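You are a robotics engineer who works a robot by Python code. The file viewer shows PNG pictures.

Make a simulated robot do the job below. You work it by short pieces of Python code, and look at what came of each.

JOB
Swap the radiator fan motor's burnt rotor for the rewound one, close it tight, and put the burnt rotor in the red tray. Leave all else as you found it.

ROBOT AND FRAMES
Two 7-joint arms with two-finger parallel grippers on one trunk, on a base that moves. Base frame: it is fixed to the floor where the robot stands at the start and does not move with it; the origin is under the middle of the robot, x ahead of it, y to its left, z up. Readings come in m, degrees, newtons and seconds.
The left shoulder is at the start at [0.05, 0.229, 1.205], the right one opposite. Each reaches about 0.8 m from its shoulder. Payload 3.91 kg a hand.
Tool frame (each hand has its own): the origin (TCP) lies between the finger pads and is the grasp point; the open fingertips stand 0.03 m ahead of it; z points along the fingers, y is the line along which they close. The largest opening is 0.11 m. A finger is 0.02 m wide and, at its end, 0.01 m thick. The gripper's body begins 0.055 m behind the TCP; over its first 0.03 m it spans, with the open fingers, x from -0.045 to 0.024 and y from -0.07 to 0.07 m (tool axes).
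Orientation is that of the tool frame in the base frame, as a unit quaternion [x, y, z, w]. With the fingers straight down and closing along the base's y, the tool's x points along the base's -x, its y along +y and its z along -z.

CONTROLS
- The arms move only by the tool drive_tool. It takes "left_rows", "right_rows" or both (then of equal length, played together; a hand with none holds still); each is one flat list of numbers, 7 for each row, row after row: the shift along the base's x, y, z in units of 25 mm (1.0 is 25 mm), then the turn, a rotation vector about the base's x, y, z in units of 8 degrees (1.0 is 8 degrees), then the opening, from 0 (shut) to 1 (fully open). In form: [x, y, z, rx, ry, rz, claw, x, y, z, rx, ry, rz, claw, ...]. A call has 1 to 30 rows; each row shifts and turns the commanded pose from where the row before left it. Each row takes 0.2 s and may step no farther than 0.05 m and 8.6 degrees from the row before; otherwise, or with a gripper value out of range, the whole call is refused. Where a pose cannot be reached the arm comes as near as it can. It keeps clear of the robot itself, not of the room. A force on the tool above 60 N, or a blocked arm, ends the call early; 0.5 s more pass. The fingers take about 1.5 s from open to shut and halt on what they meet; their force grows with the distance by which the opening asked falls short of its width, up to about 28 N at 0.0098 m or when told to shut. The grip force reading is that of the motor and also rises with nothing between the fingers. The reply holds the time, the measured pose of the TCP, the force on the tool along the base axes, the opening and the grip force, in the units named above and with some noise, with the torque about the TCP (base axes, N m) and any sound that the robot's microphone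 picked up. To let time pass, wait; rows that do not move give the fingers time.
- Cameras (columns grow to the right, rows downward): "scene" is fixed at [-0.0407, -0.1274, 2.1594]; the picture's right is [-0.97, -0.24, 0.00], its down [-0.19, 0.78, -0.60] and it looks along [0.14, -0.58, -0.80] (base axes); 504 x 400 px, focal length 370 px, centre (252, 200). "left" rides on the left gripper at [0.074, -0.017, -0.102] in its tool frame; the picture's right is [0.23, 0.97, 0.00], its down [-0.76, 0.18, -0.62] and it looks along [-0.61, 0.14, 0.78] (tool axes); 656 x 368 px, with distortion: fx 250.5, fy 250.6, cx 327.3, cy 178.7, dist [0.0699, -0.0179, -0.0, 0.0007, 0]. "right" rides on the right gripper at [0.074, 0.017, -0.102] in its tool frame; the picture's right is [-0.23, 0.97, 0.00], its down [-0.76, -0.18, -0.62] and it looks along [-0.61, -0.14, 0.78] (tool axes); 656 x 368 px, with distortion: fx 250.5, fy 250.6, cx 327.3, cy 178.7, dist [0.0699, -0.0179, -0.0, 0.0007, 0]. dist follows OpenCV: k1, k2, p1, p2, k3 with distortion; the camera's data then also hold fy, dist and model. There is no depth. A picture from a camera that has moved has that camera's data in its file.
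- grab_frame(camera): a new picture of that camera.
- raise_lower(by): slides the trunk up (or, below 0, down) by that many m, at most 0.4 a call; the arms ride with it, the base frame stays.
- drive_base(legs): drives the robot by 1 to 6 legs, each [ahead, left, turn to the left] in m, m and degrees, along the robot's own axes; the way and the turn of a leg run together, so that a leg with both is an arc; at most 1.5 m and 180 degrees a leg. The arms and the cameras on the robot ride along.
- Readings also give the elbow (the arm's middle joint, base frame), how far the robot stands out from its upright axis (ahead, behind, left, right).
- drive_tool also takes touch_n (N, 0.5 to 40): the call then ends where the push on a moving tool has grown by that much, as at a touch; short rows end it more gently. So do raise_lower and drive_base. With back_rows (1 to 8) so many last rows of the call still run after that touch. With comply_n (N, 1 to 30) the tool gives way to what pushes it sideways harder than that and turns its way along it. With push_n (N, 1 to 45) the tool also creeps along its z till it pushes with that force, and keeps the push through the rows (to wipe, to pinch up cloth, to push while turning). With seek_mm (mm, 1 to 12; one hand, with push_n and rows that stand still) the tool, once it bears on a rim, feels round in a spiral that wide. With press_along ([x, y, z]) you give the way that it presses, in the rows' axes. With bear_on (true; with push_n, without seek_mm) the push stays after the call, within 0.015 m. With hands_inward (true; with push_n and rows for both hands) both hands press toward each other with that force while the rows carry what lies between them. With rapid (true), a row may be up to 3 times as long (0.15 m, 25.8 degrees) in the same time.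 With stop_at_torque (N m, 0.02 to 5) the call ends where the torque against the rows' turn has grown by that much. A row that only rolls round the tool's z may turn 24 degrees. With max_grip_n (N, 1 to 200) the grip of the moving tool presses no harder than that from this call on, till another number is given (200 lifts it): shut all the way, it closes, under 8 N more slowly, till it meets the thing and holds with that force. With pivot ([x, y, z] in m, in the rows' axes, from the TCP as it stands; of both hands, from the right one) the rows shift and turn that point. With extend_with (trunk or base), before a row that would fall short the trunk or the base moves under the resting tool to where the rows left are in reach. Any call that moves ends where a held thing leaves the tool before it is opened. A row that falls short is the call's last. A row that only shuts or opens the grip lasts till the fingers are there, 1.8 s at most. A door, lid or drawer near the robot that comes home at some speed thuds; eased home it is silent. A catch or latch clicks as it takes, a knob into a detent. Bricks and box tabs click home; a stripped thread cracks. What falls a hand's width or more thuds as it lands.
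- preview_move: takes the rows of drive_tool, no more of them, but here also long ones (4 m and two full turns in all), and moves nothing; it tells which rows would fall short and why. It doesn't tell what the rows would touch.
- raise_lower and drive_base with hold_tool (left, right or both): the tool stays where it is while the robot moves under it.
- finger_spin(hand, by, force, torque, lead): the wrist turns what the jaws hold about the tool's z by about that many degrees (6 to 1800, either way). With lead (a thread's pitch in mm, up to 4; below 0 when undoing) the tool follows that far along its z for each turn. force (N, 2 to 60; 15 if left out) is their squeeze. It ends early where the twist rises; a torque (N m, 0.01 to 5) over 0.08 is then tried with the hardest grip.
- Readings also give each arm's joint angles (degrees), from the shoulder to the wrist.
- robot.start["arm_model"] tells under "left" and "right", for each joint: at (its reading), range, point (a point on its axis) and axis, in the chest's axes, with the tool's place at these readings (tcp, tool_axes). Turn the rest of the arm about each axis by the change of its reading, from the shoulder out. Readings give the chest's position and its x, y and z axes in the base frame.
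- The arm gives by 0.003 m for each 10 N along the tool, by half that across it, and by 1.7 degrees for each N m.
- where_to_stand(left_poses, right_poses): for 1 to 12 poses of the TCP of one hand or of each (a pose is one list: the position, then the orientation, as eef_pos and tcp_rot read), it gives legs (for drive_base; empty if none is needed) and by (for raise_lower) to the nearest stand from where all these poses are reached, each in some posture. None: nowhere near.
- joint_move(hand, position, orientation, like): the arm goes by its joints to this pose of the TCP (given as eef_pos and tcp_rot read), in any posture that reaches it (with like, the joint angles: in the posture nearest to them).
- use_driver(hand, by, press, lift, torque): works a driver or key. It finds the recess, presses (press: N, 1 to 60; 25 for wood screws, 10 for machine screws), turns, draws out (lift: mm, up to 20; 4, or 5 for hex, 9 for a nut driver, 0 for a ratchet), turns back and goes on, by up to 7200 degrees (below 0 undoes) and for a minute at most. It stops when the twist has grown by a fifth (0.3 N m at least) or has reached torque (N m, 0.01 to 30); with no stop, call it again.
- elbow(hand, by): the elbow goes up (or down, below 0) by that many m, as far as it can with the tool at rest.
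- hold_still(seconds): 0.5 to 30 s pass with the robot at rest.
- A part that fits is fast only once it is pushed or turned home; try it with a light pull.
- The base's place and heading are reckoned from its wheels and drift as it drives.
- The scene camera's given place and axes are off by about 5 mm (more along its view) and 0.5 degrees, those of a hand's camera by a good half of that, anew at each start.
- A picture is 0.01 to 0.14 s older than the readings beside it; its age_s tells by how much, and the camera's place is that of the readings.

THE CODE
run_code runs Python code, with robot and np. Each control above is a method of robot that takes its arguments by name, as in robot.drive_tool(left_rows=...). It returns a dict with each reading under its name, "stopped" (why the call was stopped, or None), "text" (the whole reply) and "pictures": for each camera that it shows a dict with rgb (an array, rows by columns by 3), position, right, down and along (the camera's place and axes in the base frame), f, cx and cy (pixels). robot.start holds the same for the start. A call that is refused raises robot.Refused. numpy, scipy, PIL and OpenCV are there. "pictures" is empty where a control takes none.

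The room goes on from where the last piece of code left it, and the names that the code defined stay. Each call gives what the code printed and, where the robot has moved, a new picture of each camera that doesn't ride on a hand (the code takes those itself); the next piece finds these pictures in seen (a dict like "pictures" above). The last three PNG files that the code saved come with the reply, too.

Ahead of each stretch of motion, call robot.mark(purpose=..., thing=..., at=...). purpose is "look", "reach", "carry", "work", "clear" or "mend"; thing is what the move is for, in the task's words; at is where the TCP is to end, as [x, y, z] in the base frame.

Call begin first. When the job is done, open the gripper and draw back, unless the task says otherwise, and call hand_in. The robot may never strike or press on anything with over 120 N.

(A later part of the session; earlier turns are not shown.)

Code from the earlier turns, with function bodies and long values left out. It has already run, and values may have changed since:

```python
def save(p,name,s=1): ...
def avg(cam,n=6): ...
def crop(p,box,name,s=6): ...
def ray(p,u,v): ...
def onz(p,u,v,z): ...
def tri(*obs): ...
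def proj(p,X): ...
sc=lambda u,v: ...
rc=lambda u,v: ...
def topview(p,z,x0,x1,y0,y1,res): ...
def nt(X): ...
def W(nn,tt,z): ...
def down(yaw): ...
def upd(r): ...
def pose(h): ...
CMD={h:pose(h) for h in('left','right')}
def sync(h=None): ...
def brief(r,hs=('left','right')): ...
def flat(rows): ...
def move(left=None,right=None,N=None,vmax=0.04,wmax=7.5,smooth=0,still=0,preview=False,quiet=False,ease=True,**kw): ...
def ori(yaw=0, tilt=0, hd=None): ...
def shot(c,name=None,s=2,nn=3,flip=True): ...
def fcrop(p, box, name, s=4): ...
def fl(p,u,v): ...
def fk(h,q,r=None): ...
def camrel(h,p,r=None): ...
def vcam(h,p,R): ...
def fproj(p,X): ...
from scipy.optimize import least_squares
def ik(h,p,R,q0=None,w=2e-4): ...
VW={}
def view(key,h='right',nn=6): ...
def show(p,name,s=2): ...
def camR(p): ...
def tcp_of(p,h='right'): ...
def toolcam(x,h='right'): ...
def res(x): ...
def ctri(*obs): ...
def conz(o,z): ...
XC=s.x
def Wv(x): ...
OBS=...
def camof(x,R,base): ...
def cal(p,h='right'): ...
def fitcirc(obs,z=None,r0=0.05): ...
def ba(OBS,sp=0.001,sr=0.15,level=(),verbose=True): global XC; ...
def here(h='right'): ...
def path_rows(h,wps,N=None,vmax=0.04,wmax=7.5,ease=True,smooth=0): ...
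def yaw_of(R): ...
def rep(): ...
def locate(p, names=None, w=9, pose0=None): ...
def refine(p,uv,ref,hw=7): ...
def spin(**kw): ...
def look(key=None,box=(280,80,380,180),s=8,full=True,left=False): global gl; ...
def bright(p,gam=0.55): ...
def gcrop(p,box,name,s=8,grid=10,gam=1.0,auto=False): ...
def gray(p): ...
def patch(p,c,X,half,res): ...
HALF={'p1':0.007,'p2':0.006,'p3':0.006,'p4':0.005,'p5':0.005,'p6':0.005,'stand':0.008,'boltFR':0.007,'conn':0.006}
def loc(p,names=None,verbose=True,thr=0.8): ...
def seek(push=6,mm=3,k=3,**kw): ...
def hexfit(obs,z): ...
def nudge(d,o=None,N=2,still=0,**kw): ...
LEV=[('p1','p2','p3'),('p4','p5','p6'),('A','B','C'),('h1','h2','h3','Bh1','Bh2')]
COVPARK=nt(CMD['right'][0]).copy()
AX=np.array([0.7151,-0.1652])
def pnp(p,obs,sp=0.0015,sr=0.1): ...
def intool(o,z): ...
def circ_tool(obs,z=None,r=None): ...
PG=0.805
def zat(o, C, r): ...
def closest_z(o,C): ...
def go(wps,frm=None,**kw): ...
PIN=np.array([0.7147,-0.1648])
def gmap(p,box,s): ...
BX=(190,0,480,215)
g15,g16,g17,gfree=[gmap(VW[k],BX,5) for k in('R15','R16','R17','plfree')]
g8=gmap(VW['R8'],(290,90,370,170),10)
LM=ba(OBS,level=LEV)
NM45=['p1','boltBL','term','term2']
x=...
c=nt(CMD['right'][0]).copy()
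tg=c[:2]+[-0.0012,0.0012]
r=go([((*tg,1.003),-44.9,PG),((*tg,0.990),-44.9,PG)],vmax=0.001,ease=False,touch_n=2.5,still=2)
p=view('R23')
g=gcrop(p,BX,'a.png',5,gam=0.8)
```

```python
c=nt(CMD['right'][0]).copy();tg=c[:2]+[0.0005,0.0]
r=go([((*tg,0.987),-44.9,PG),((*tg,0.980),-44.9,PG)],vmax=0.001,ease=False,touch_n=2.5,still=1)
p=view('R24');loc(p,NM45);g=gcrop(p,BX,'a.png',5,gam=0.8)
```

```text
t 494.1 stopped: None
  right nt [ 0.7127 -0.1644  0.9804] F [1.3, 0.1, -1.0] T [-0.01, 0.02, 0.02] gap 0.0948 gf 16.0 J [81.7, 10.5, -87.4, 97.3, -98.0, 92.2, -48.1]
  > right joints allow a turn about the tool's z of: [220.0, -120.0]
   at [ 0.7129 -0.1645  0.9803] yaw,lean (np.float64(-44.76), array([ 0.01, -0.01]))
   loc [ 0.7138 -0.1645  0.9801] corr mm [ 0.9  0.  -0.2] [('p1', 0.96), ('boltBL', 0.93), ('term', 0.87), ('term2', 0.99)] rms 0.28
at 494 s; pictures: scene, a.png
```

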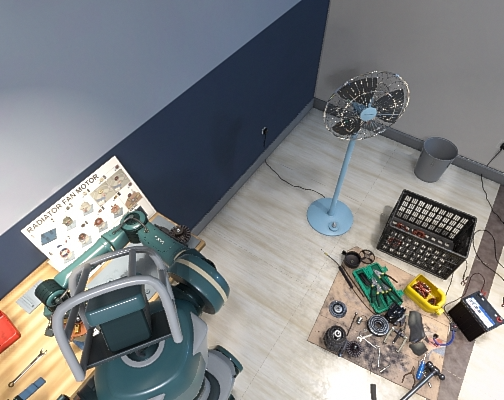

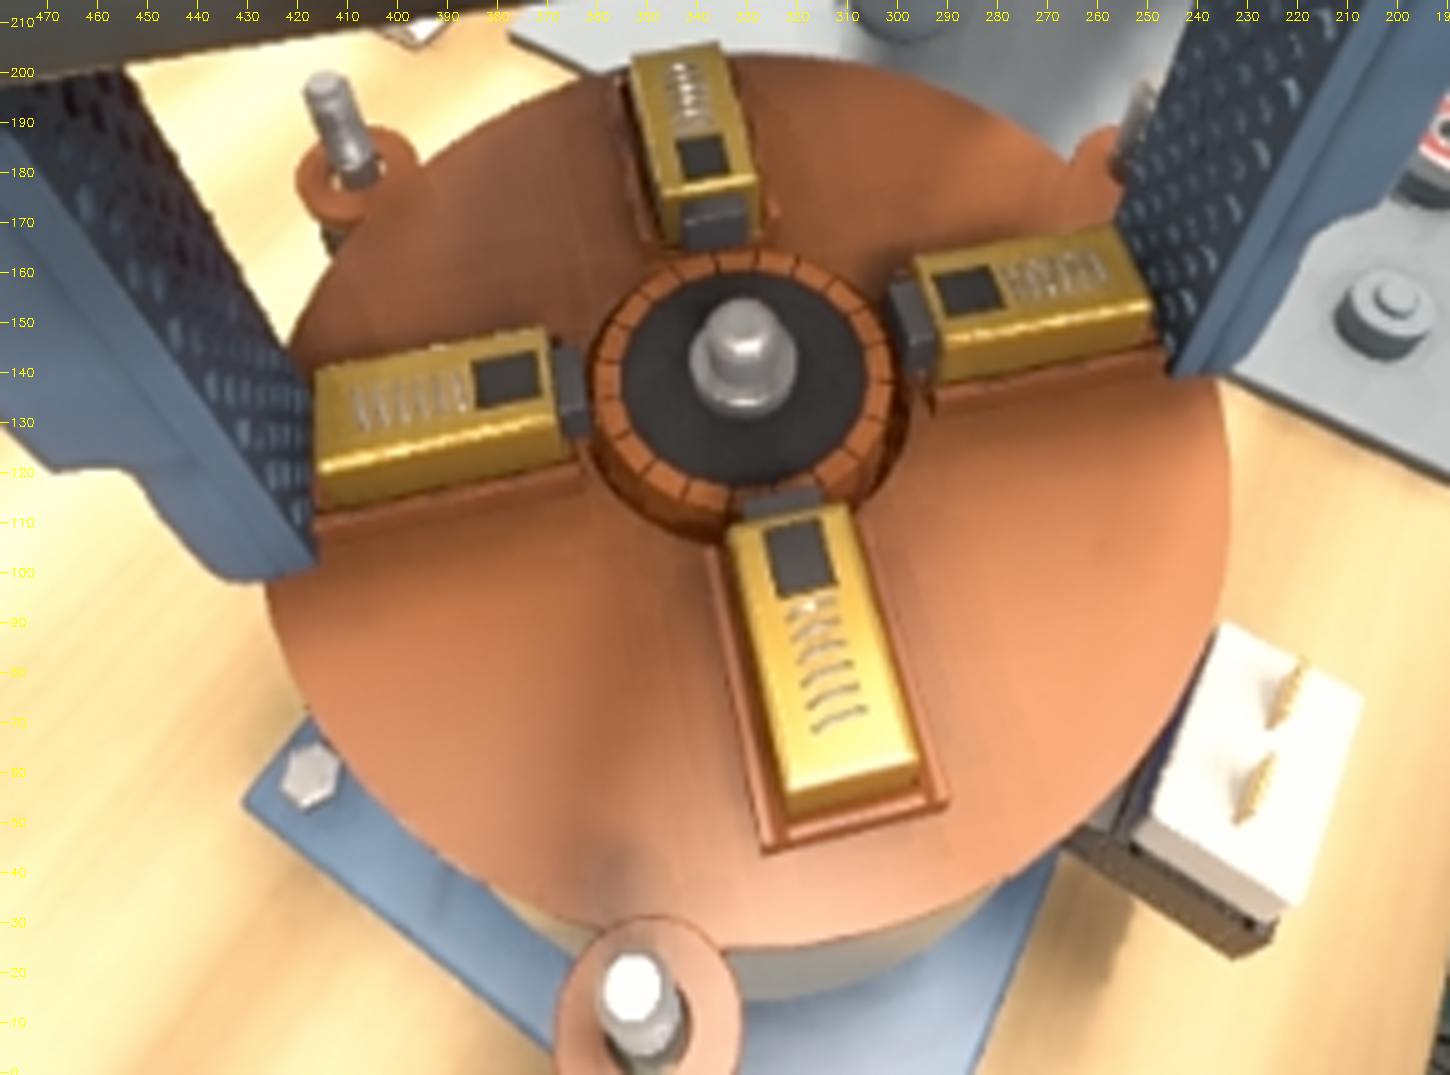

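```python
c=nt(CMD['right'][0]).copy();tg=c[:2]+[0.0002,-0.0002]
r=go([((*tg,0.965),-44.9,PG)],vmax=0.001,ease=False,touch_n=7)
p=view('R25');loc(p,NM45);g=gcrop(p,BX,'a.png',5,gam=0.8)
```

```text
t 497.7 stopped: stopped in row 15 (right hand): the force on the tool changed by as much as was asked; the commanded pose now lies on the row's line, as far along as the tool got
  right nt [ 0.7139 -0.1642  0.9704] F [0.5, 0.7, 0.6] T [-0.05, 0.02, 0.05] gap 0.0948 gf 16.2 J [80.9, 10.7, -88.2, 97.2, -98.9, 91.3, -48.2]
  > right joints allow a turn about the tool's z of: [230.0, -120.0]
  > stopped in row 15 (right hand): the force on the tool changed by as much as was asked; the commanded pose now lies on the row's line, as far along as the tool got
   at [ 0.7128 -0.1658  0.9711] yaw,lean (np.float64(-44.77), array([ 0.04, -0.02]))
   loc [ 0.7136 -0.165   0.9709] corr mm [ 0.8  0.8 -0.1] [('p1', 0.98), ('boltBL', 0.97), ('term', 0.95), ('term2', 0.99)] rms 0.29
at 498 s; pictures: scene, a.png
```

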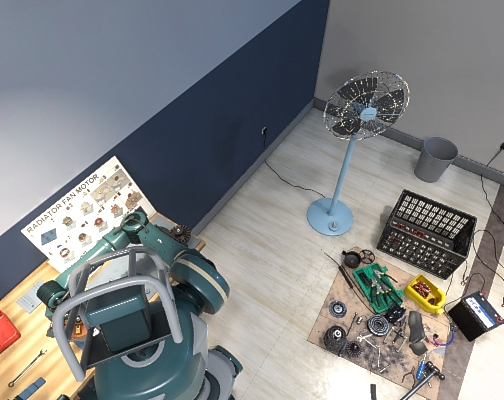

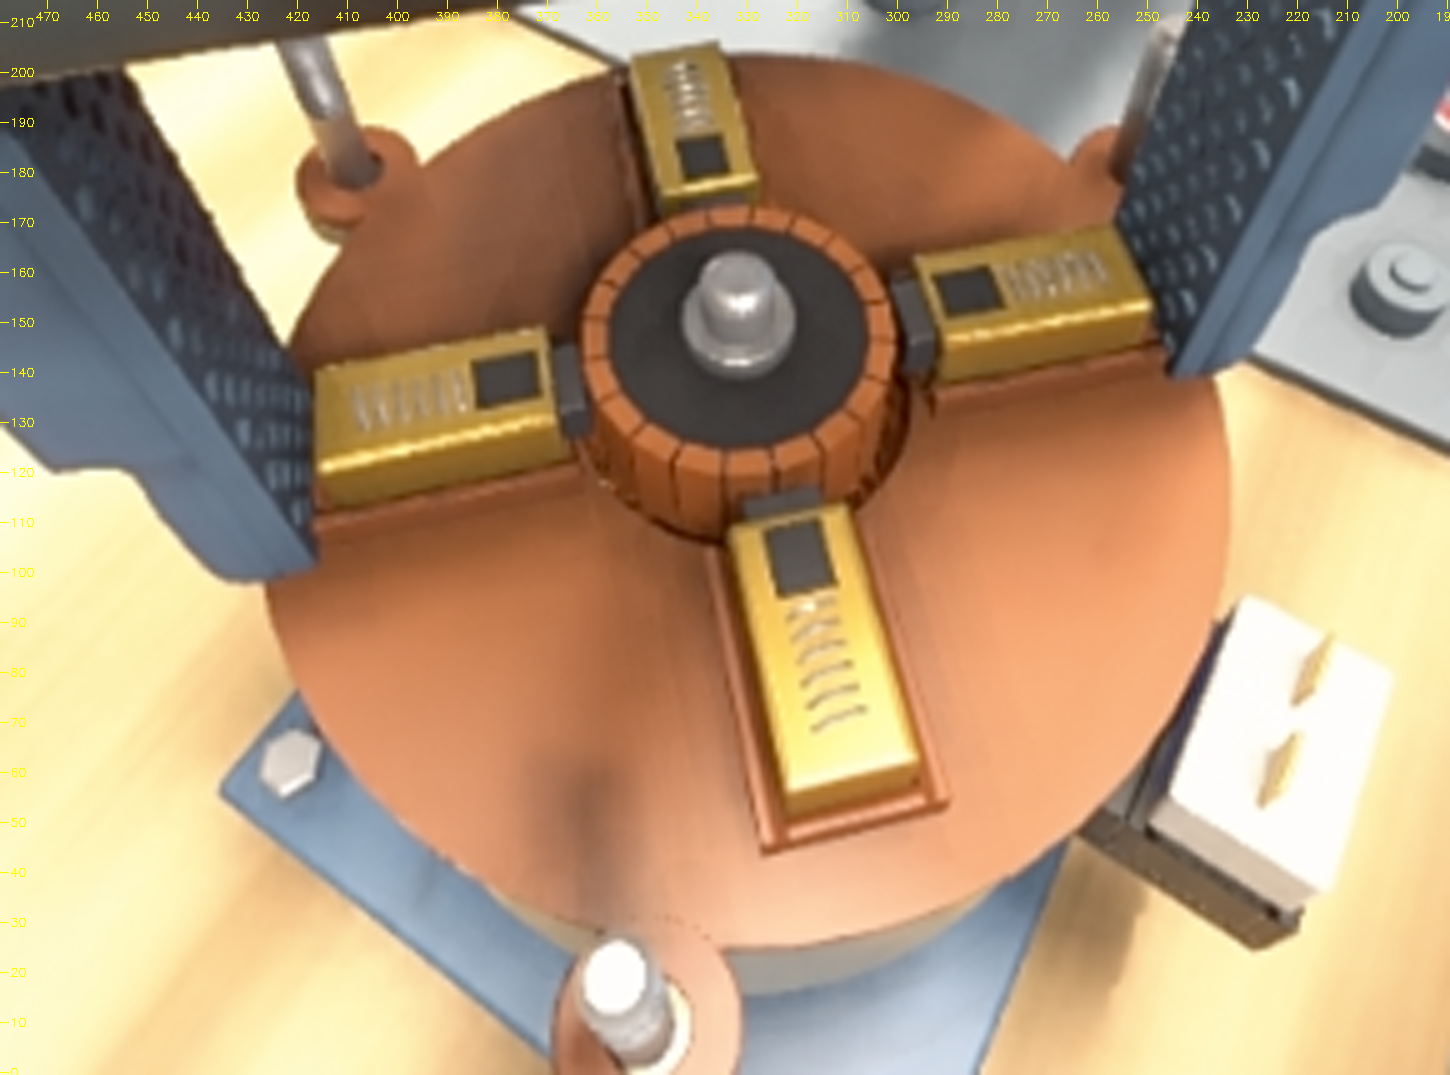

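```python
r=nudge([0.0006,0.0002,0.0],N=1,quiet=True)
x=nt(CMD['right'][0]).copy()
robot.mark(purpose='clear',thing='brush plate',at=list(W(x[0],x[1],1.02)))
r=go([(None,None,0.935)],N=1,quiet=True)
r=go([((x[0],x[1],1.005),-44.9,0.935)],vmax=0.015,ease=False,quiet=True)
pchk=view('plseat');gcrop(pchk,BX,'b.png',5,gam=0.8)
T=LM['p2']
robot.mark(purpose='reach',thing='upper bearing',at=list(W(T[0],T[1],0.895)))
r=go([((x[0],x[1],1.022),-44.9,0.9),((0.665,-0.29,1.02),-10,0.4),((T[0],T[1],0.95),0,0.29),((T[0],T[1],0.92),0,0.29)],smooth=0.5,quiet=True)
r=go([((T[0],T[1],0.906),0,0.29)],vmax=0.004,ease=False,touch_n=3,still=1)
p=view('R26');g=gcrop(p,(230,70,440,190),'a.png',7,auto=True,gam=0.7)
```

```text
at [ 0.7131 -0.1654  0.9711] yaw,lean (np.float64(-44.8), array([ 0.04, -0.04]))
   at [ 0.7142 -0.1646  0.9703] yaw,lean (np.float64(-44.81), array([0.02, 0.05]))
   at [ 0.7133 -0.1657  1.0038] yaw,lean (np.float64(-44.83), array([-0.06, -0.13]))
   at [ 0.6396 -0.3373  0.9198] yaw,lean (np.float64(0.04), array([ 0.16, -0.05]))
t 503.8 stopped: None
  right nt [ 0.6398 -0.3373  0.9059] F [-0.6, 0.0, 0.0] T [-0.03, -0.01, -0.04] gap 0.032 gf 0.0 J [71.1, 45.1, -93.6, 128.1, -111.4, 85.1, -94.9]
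  > right joints allow a turn about the tool's z of: [280.0, -80.0]
   at [ 0.6409 -0.337   0.9063] yaw,lean (np.float64(-0.02), array([ 0.14, -0.07]))
at 504 s; pictures: scene, b.png, a.png
```

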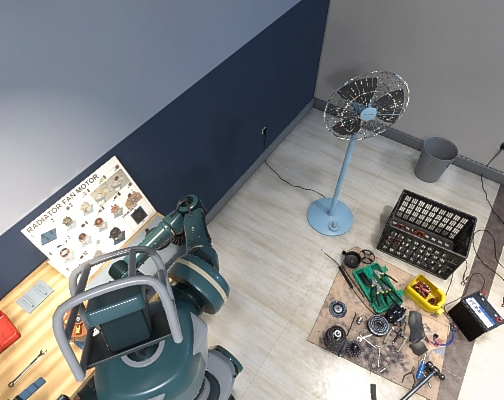

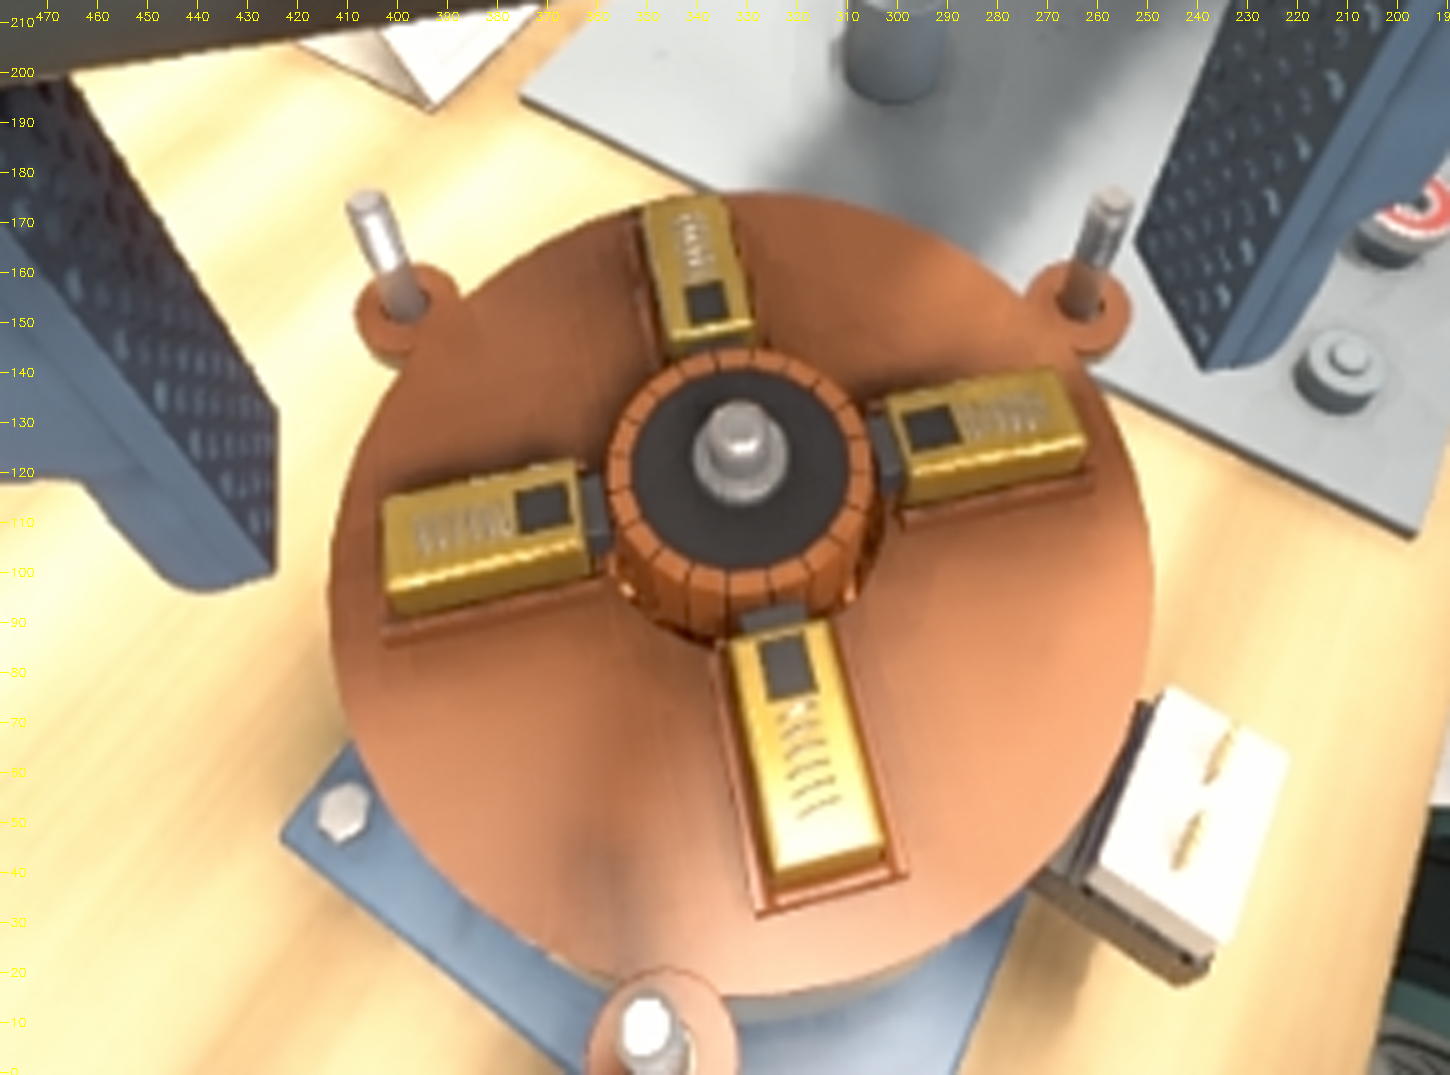

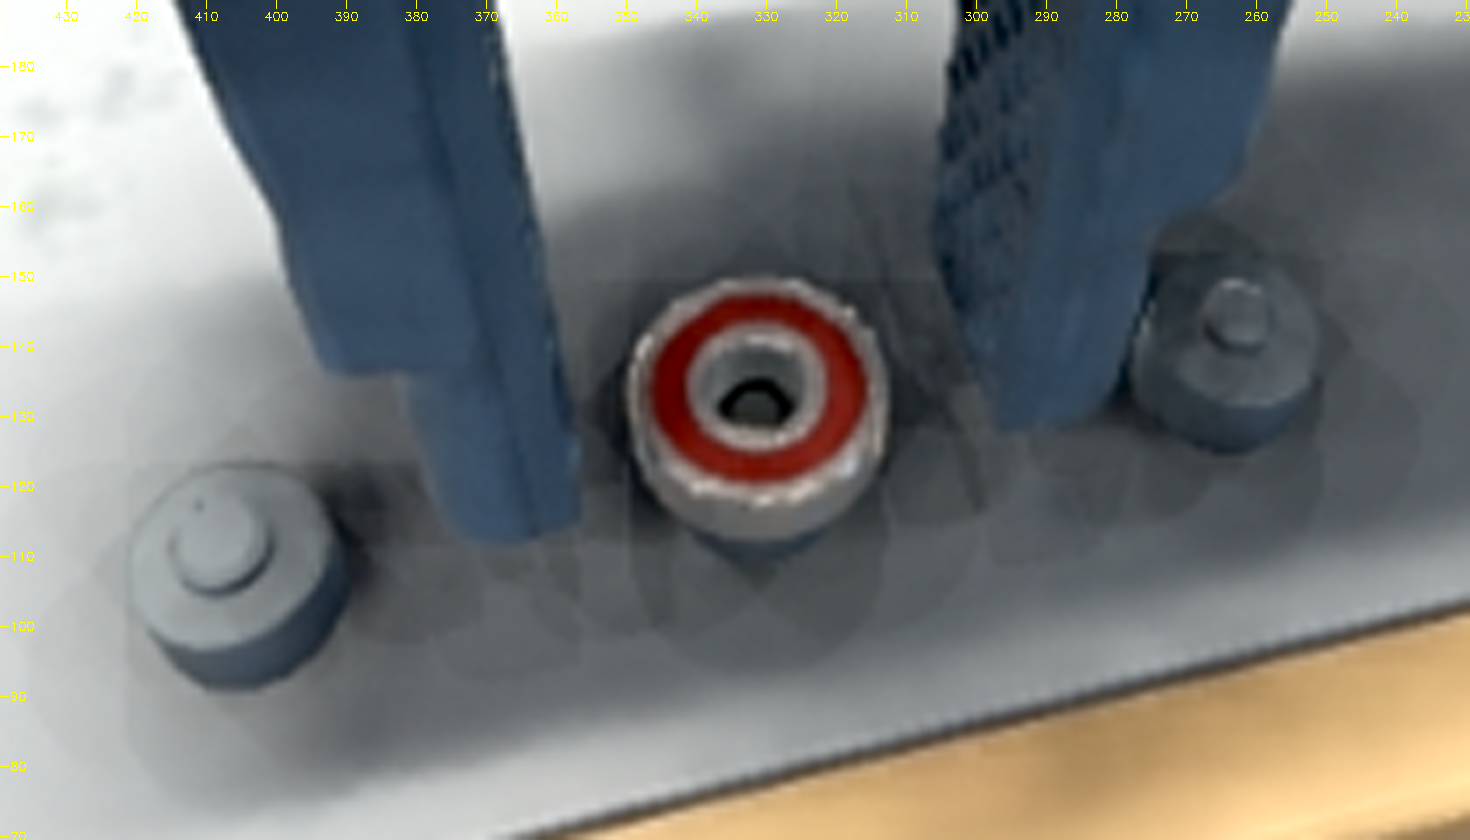

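```python
x=pnp(p,[(LM['p1'],g(218,536)),(LM['p3'],g(1237,309))])
bc=intool(g(757,388),x[2]-0.8717);print(bc)
c=nt(CMD['right'][0]).copy();tg=c[:2]+0.8*np.array([-bc[0],bc[1]])
r=go([((*tg,c[2]-(x[2]-0.8945)),0,0.29)],vmax=0.003,ease=False,touch_n=3,quiet=True)
r=go([(None,None,0.08)],N=1,still=1)
p=view('R27');g=gcrop(p,(230,70,440,190),'a.png',7,auto=True,gam=0.7)
```

```text
pnp [ 0.6407 -0.3369  0.9061] corr [-0.2  0.  -0.2] res [ 0.   0.2 -0.  -0.2]
[-0.001   0.0007  0.0344]
   at [ 0.6421 -0.3372  0.8932] yaw,lean (np.float64(0.08), array([0.26, 0.  ]))
t 506.2 stopped: None
  right nt [ 0.6413 -0.3355  0.8925] F [0.0, 0.1, 0.0] T [-0.01, 0.0, -0.03] gap 0.0208 gf 28.0 J [69.8, 44.6, -94.6, 126.7, -113.2, 83.9, -95.4]
  > right joints allow a turn about the tool's z of: [280.0, -80.0]
   at [ 0.6416 -0.336   0.8929] yaw,lean (np.float64(0.08), array([ 0.27, -0.14]))
at 506 s; pictures: scene, a.png
```

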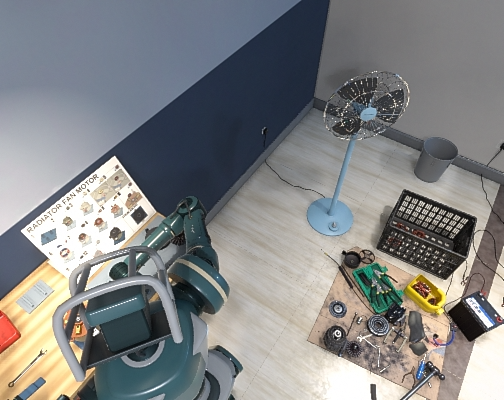

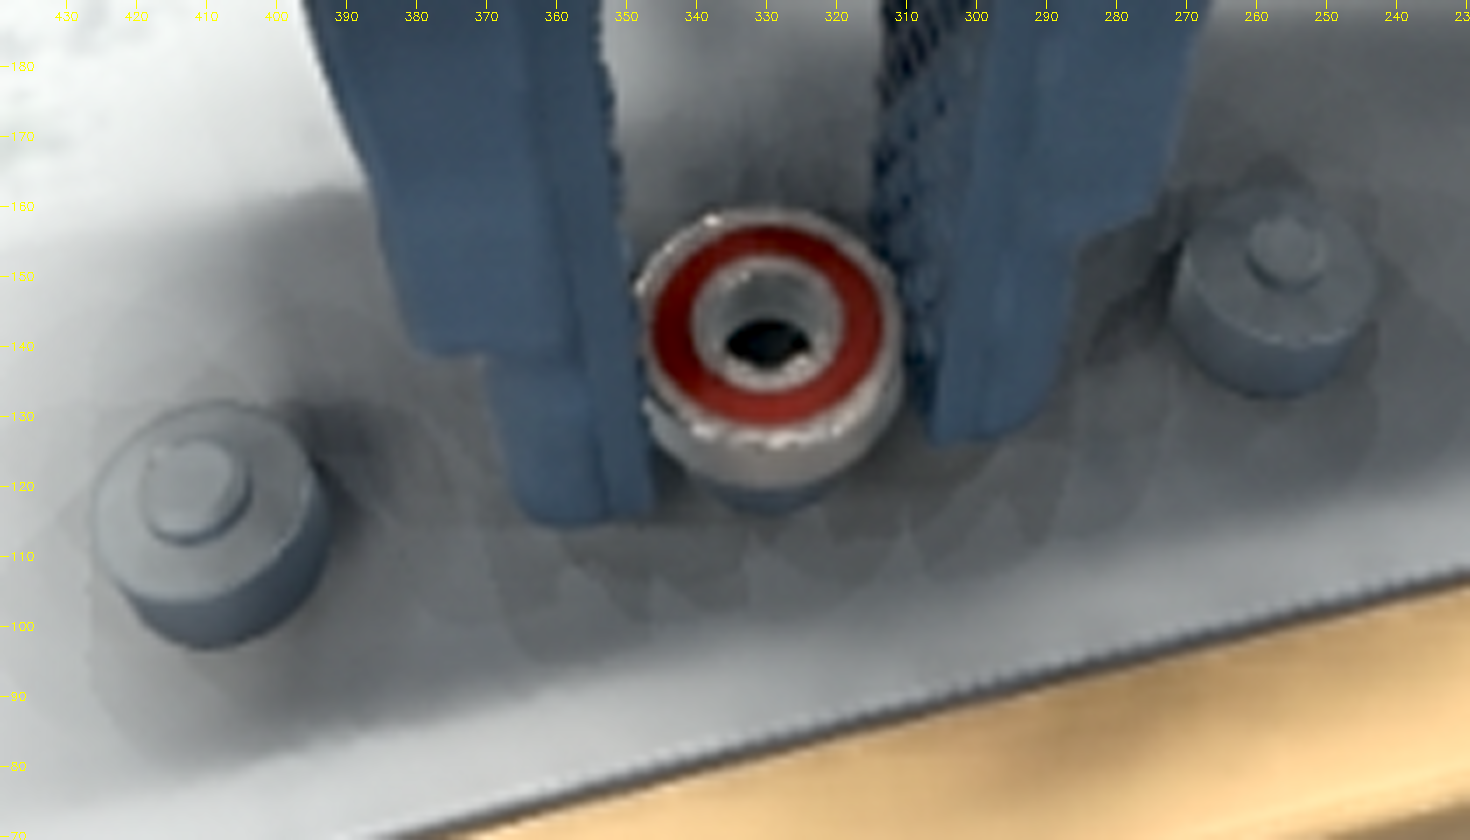

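```python
c=nt(CMD['right'][0]).copy();print(c)
BI=np.array([0.7153,-0.1647])
robot.mark(purpose='carry',thing='upper bearing',at=list(W(*AX,0.985)))
r=go([((c[0],c[1],0.93),0,0.08),((0.665,-0.28,1.02),0,0.08),((*BI,1.022),0,0.08),((*BI,1.008),0,0.08)],smooth=0.5,quiet=True)
r=go([((*BI,0.997),0,0.08)],vmax=0.002,ease=False,touch_n=3,still=1)
p=view('R28');loc(p,['p1','p3','boltFR']);g=gcrop(p,(215,0,455,205),'a.png',6,gam=0.8)
```

```text
[ 0.6423 -0.3353  0.8944]
   at [ 0.7162 -0.1678  1.0059] yaw,lean (np.float64(0.0), array([ 0.24, -0.11]))
t 510.1 stopped: None
  right nt [ 0.7154 -0.1667  0.9958] F [0.0, 0.2, -0.2] T [-0.02, 0.02, 0.01] gap 0.0208 gf 27.7 J [83.1, 10.9, -86.4, 97.9, -96.7, 93.2, -92.6]
  > right joints allow a turn about the tool's z of: [270.0, -80.0]
   at [ 0.7145 -0.1661  0.9957] yaw,lean (np.float64(0.03), array([ 0.2 , -0.06]))
   loc [ 0.7143 -0.1666  0.9962] corr mm [-0.3 -0.5  0.6] [('p3', 0.98), ('boltFR', 0.98)] rms 0.4
at 510 s; pictures: scene, a.png
```

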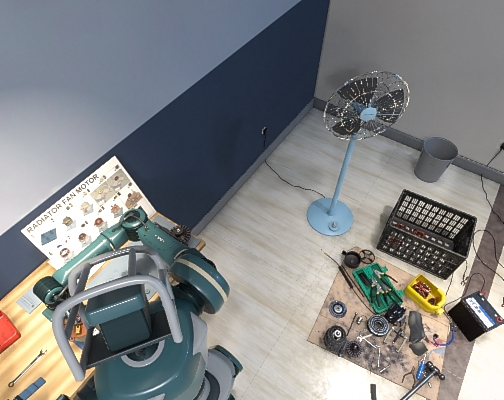

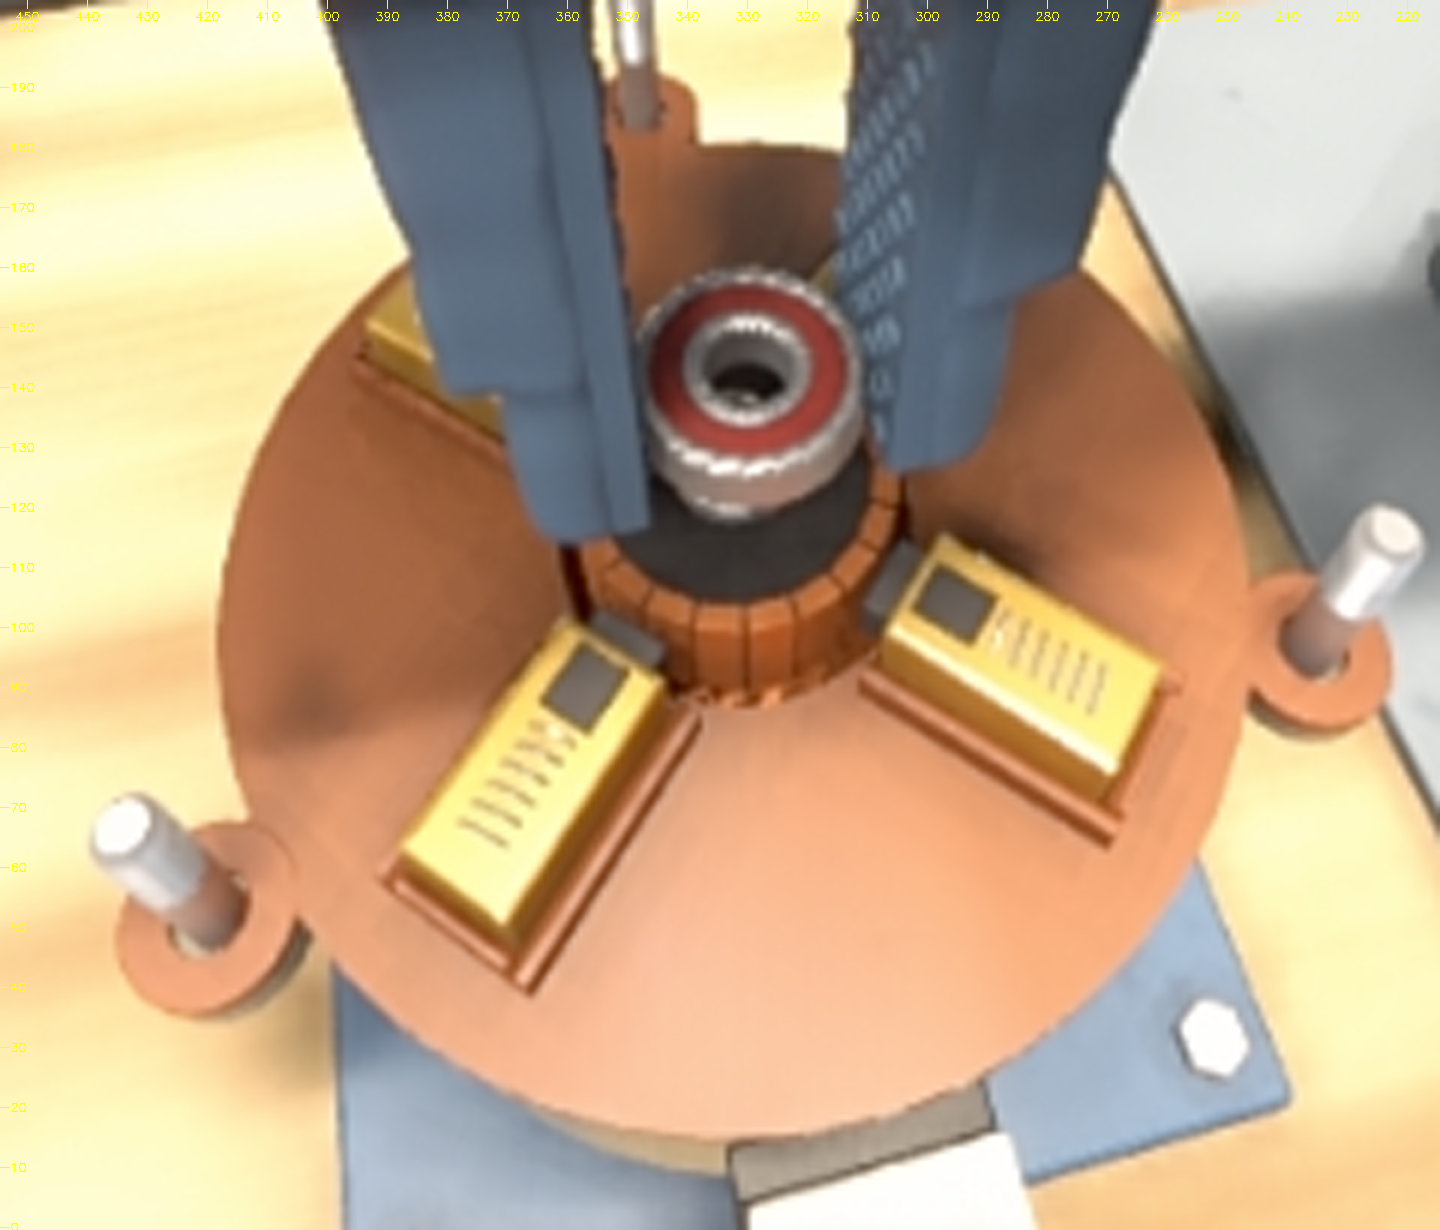

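```python
x=pnp(p,[(LM['A'],g(1393,531)),(LM['B'],g(122,826)),(LM['boltFR'],g(1213,1039))])
bc=intool(g(747,370),0.0222);print(bc)
cm=fitcirc([g(*a) for a in [(585,545),(610,583),(650,610),(700,624),(750,625),(800,612),(845,585),(880,548),(900,505)]],z=0.9525,r0=0.017);print(cm)
d=LM['shaft'][:2]-(x[:2]+[-bc[0],bc[1]]);print(d)
c=nt(CMD['right'][0]).copy();tg=c[:2]+0.9*d
r=go([((*tg,0.9955),0,0.08),((*tg,0.981),0,0.08)],vmax=0.001,ease=False,touch_n=7)
p=view('R29');loc(p,['p1','p3','boltFR']);g=gcrop(p,(270,80,390,190),'a.png',8,gam=0.8)
```

```text
pnp [ 0.7145 -0.1664  0.996 ] corr [ 0.  -0.2  0.3] res [ 0.3  0.5 -0.1 -0.4 -0.3 -0. ]
[0.0003 0.0001 0.0222]
(array([ 0.7166, -0.1653,  0.0178,  0.9525]), 0.00015)
[0.0008 0.0007]
t 514.2 stopped: stopped in row 17 (right hand): the force on the tool changed by as much as was asked; the commanded pose now lies on the row's line, as far along as the tool got
  right nt [ 0.7139 -0.1644  0.9838] F [0.1, -0.2, 0.3] T [-0.02, 0.0, -0.01] gap 0.0208 gf 28.0 J [82.1, 10.7, -87.4, 97.3, -97.8, 92.1, -93.0]
  > right joints allow a turn about the tool's z of: [270.0, -80.0]
  > stopped in row 17 (right hand): the force on the tool changed by as much as was asked; the commanded pose now lies on the row's line, as far along as the tool got
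   at [ 0.7158 -0.1667  0.9846] yaw,lean (np.float64(0.04), array([ 0.28, -0.03]))
   loc [ 0.7153 -0.1658  0.9848] corr mm [-0.5  1.   0.2] [('p3', 0.98), ('boltFR', 0.98)] rms 0.38
at 514 s; pictures: scene, a.png
```

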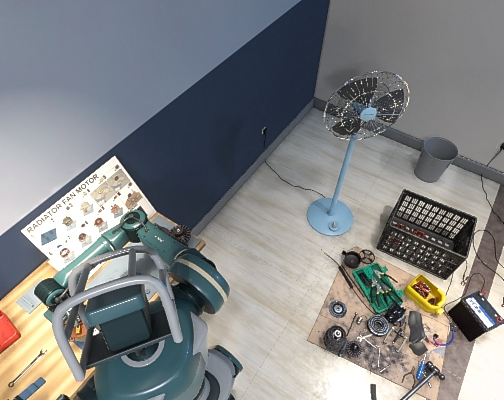

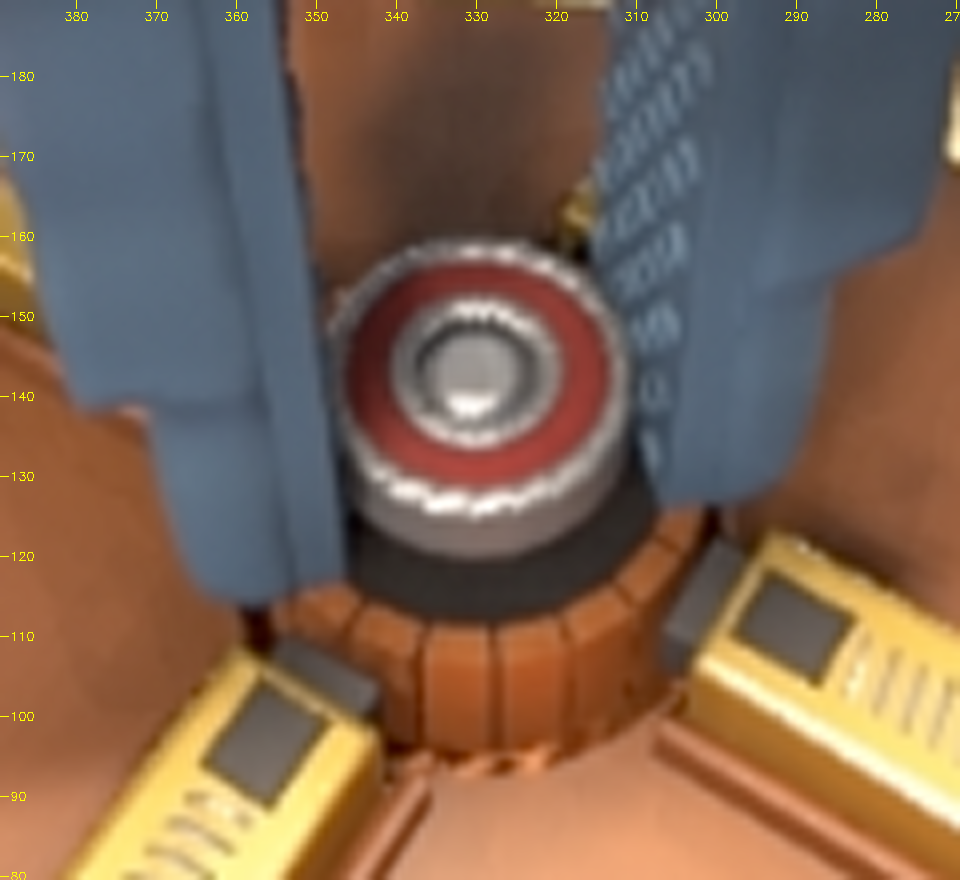

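```python
x=nt(CMD['right'][0]).copy();print(x)
robot.mark(purpose='clear',thing='upper bearing',at=list(W(x[0],x[1],1.02)))
r=go([(None,None,0.3)],N=1,quiet=True)
r=go([((x[0],x[1],1.006),0,0.3)],vmax=0.015,ease=False,quiet=True)
pchk=view('brgseat');loc(pchk,['p1','p3','boltFR']);gcrop(pchk,(215,0,455,205),'b.png',6,gam=0.8)
T=COVPARK[:2]+[0.0003,0.0008]
robot.mark(purpose='reach',thing='motor cover',at=list(W(*COVPARK)))
r=go([((x[0],x[1],1.022),0,0.32),((0.755,-0.45,1.015),0,0.38),((*T,0.975),0,0.38),((*T,0.932),0,0.38)],smooth=0.6,quiet=True)
r=go([((*T,0.919),0,0.38)],vmax=0.004,ease=False,touch_n=3,still=1)
p=view('R30');g=gcrop(p,(200,0,470,215),'a.png',5,auto=True,gam=0.7)
```

```text
[ 0.716  -0.1641  0.9846]
   at [ 0.7159 -0.1667  0.9844] yaw,lean (np.float64(0.03), array([ 0.26, -0.03]))
   at [ 0.7159 -0.1659  1.0039] yaw,lean (np.float64(-0.11), array([ 0.22, -0.06]))
   loc [ 0.7152 -0.1658  1.004 ] corr mm [-0.7  0.1  0.1] [('p3', 0.99), ('boltFR', 0.98)] rms 0.28
   at [ 0.7663 -0.5728  0.9312] yaw,lean (np.float64(-0.01), array([0.05, 0.31]))
t 520.1 stopped: None
  right nt [ 0.7633 -0.5746  0.9181] F [-0.9, -0.5, 0.0] T [0.0, -0.01, 0.02] gap 0.0418 gf 0.1 J [71.1, 68.4, -84.8, 98.1, -98.5, 78.4, -149.1]
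  > right joints allow a turn about the tool's z of: [320.0, -20.0]
   at [ 0.7648 -0.5748  0.9167] yaw,lean (np.float64(0.02), array([0.04, 0.26]))
at 520 s; pictures: scene, b.png, a.png
```

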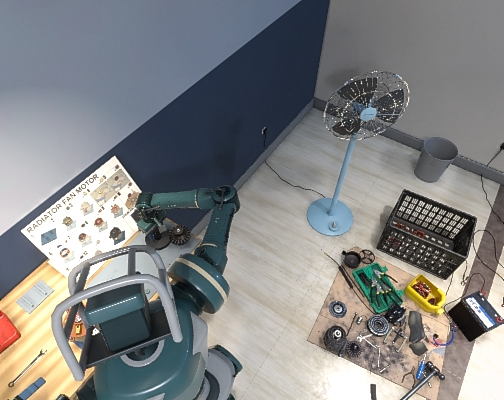

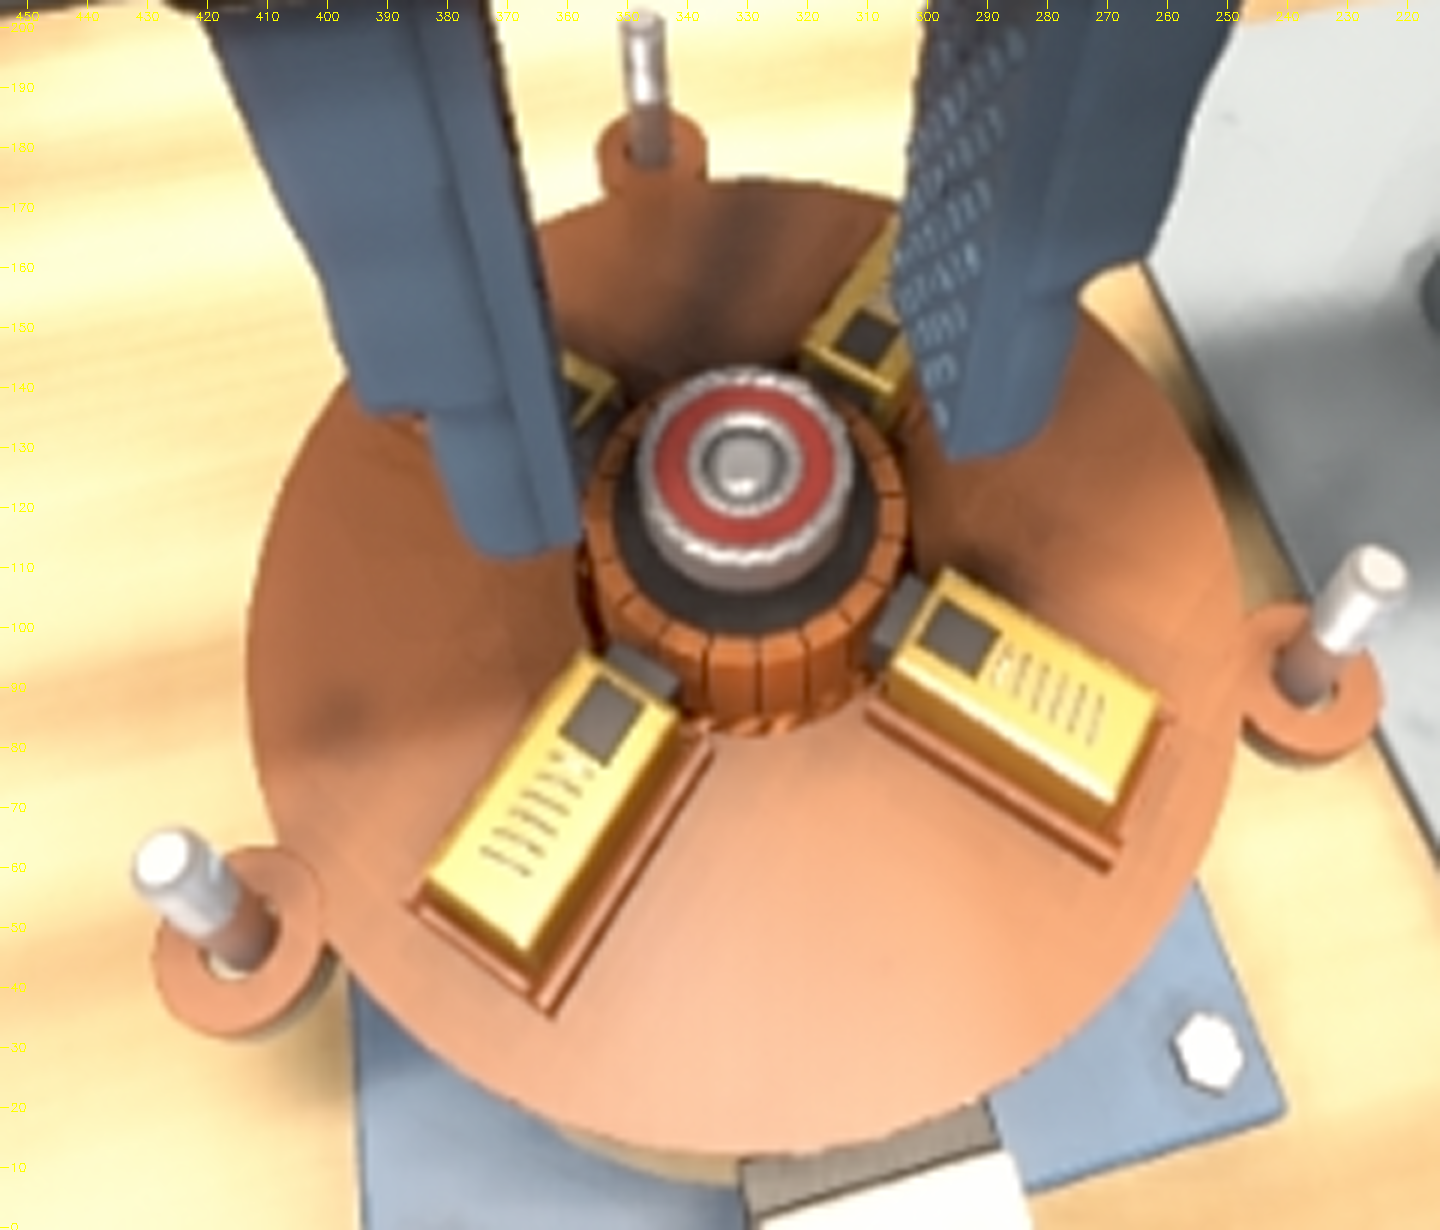

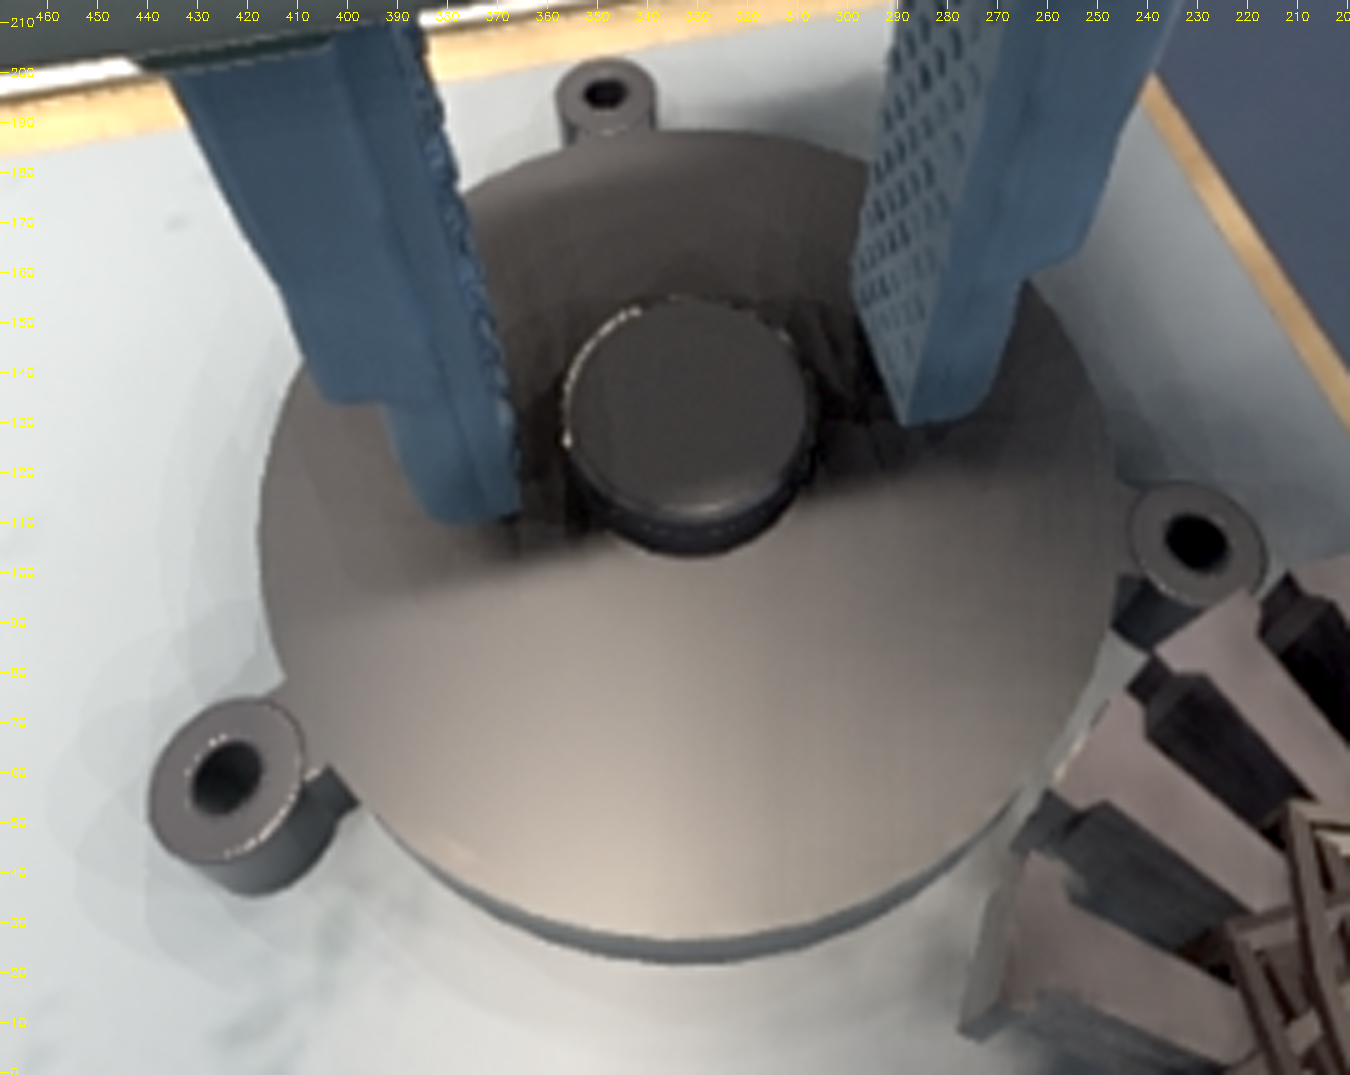

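```python
def ears_tool(obs):
    # fit centre, depth and turn of the three ear holes in the tool frame
    ref=np.array([LM[k][:2]-np.array([0.7149,-0.1654]) for k in 'ABC']);ref[:,0]*=-1;c=toolcam(XC)
    def f(x):
        a=x[3];Rm=np.array([[np.cos(a),-np.sin(a)],[np.sin(a),np.cos(a)]]);P=np.c_[ref@Rm.T+x[:2],np.full(3,x[2])]
        return (proj(c,P)-np.array([o[1:] for o in obs])).ravel()
    s=least_squares(f,[0,0,0.04,0],x_scale=0.001);return s.x[:3].round(4),round(np.degrees(s.x[3]),2),s.fun.round(1)
e=ears_tool([g(1197,542),g(227,777),g(605,94)]);print(e)
print('when lifted off',ears_tool([fl(VW['covpark'],868,508),fl(VW['covpark'],450,606),fl(VW['covpark'],614,322)]))
c=nt(CMD['right'][0]).copy();tg=c[:2]+0.7*np.array([-(e[0][0]-0.0003),e[0][1]]);zz=c[2]-(e[0][2]-0.0322);print(tg,zz)
r=go([((*tg,zz),0,0.37)],vmax=0.003,ease=False,touch_n=3,quiet=True);print(r['stopped'])
r=go([(None,None,0.1)],N=1,still=1)
p=view('R31');g=gcrop(p,(200,0,470,215),'a.png',5,auto=True,gam=0.7)
```

```text
(array([-0.0004,  0.0007,  0.0442]), np.float64(0.12), array([ 0.2,  0.2,  0.1, -0.2, -0.5,  0.1]))
when lifted off (array([0.0004, 0.0002, 0.0318]), np.float64(0.27), array([ 0.3,  0.3,  0.2, -0.3, -0.7,  0. ]))
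[ 0.7667 -0.5722] 0.907
   at [ 0.7675 -0.5737  0.906 ] yaw,lean (np.float64(0.07), array([0.14, 0.44]))
None
t 522.4 stopped: None
  right nt [ 0.7662 -0.5727  0.906 ] F [-0.4, 0.3, -0.1] T [-0.02, 0.0, 0.01] gap 0.0294 gf 28.2 J [69.9, 67.5, -85.2, 96.8, -99.1, 77.0, -149.3]
  > right joints allow a turn about the tool's z of: [320.0, -20.0]
   at [ 0.7675 -0.5736  0.906 ] yaw,lean (np.float64(0.06), array([0.16, 0.44]))
at 522 s; pictures: scene, a.png
```

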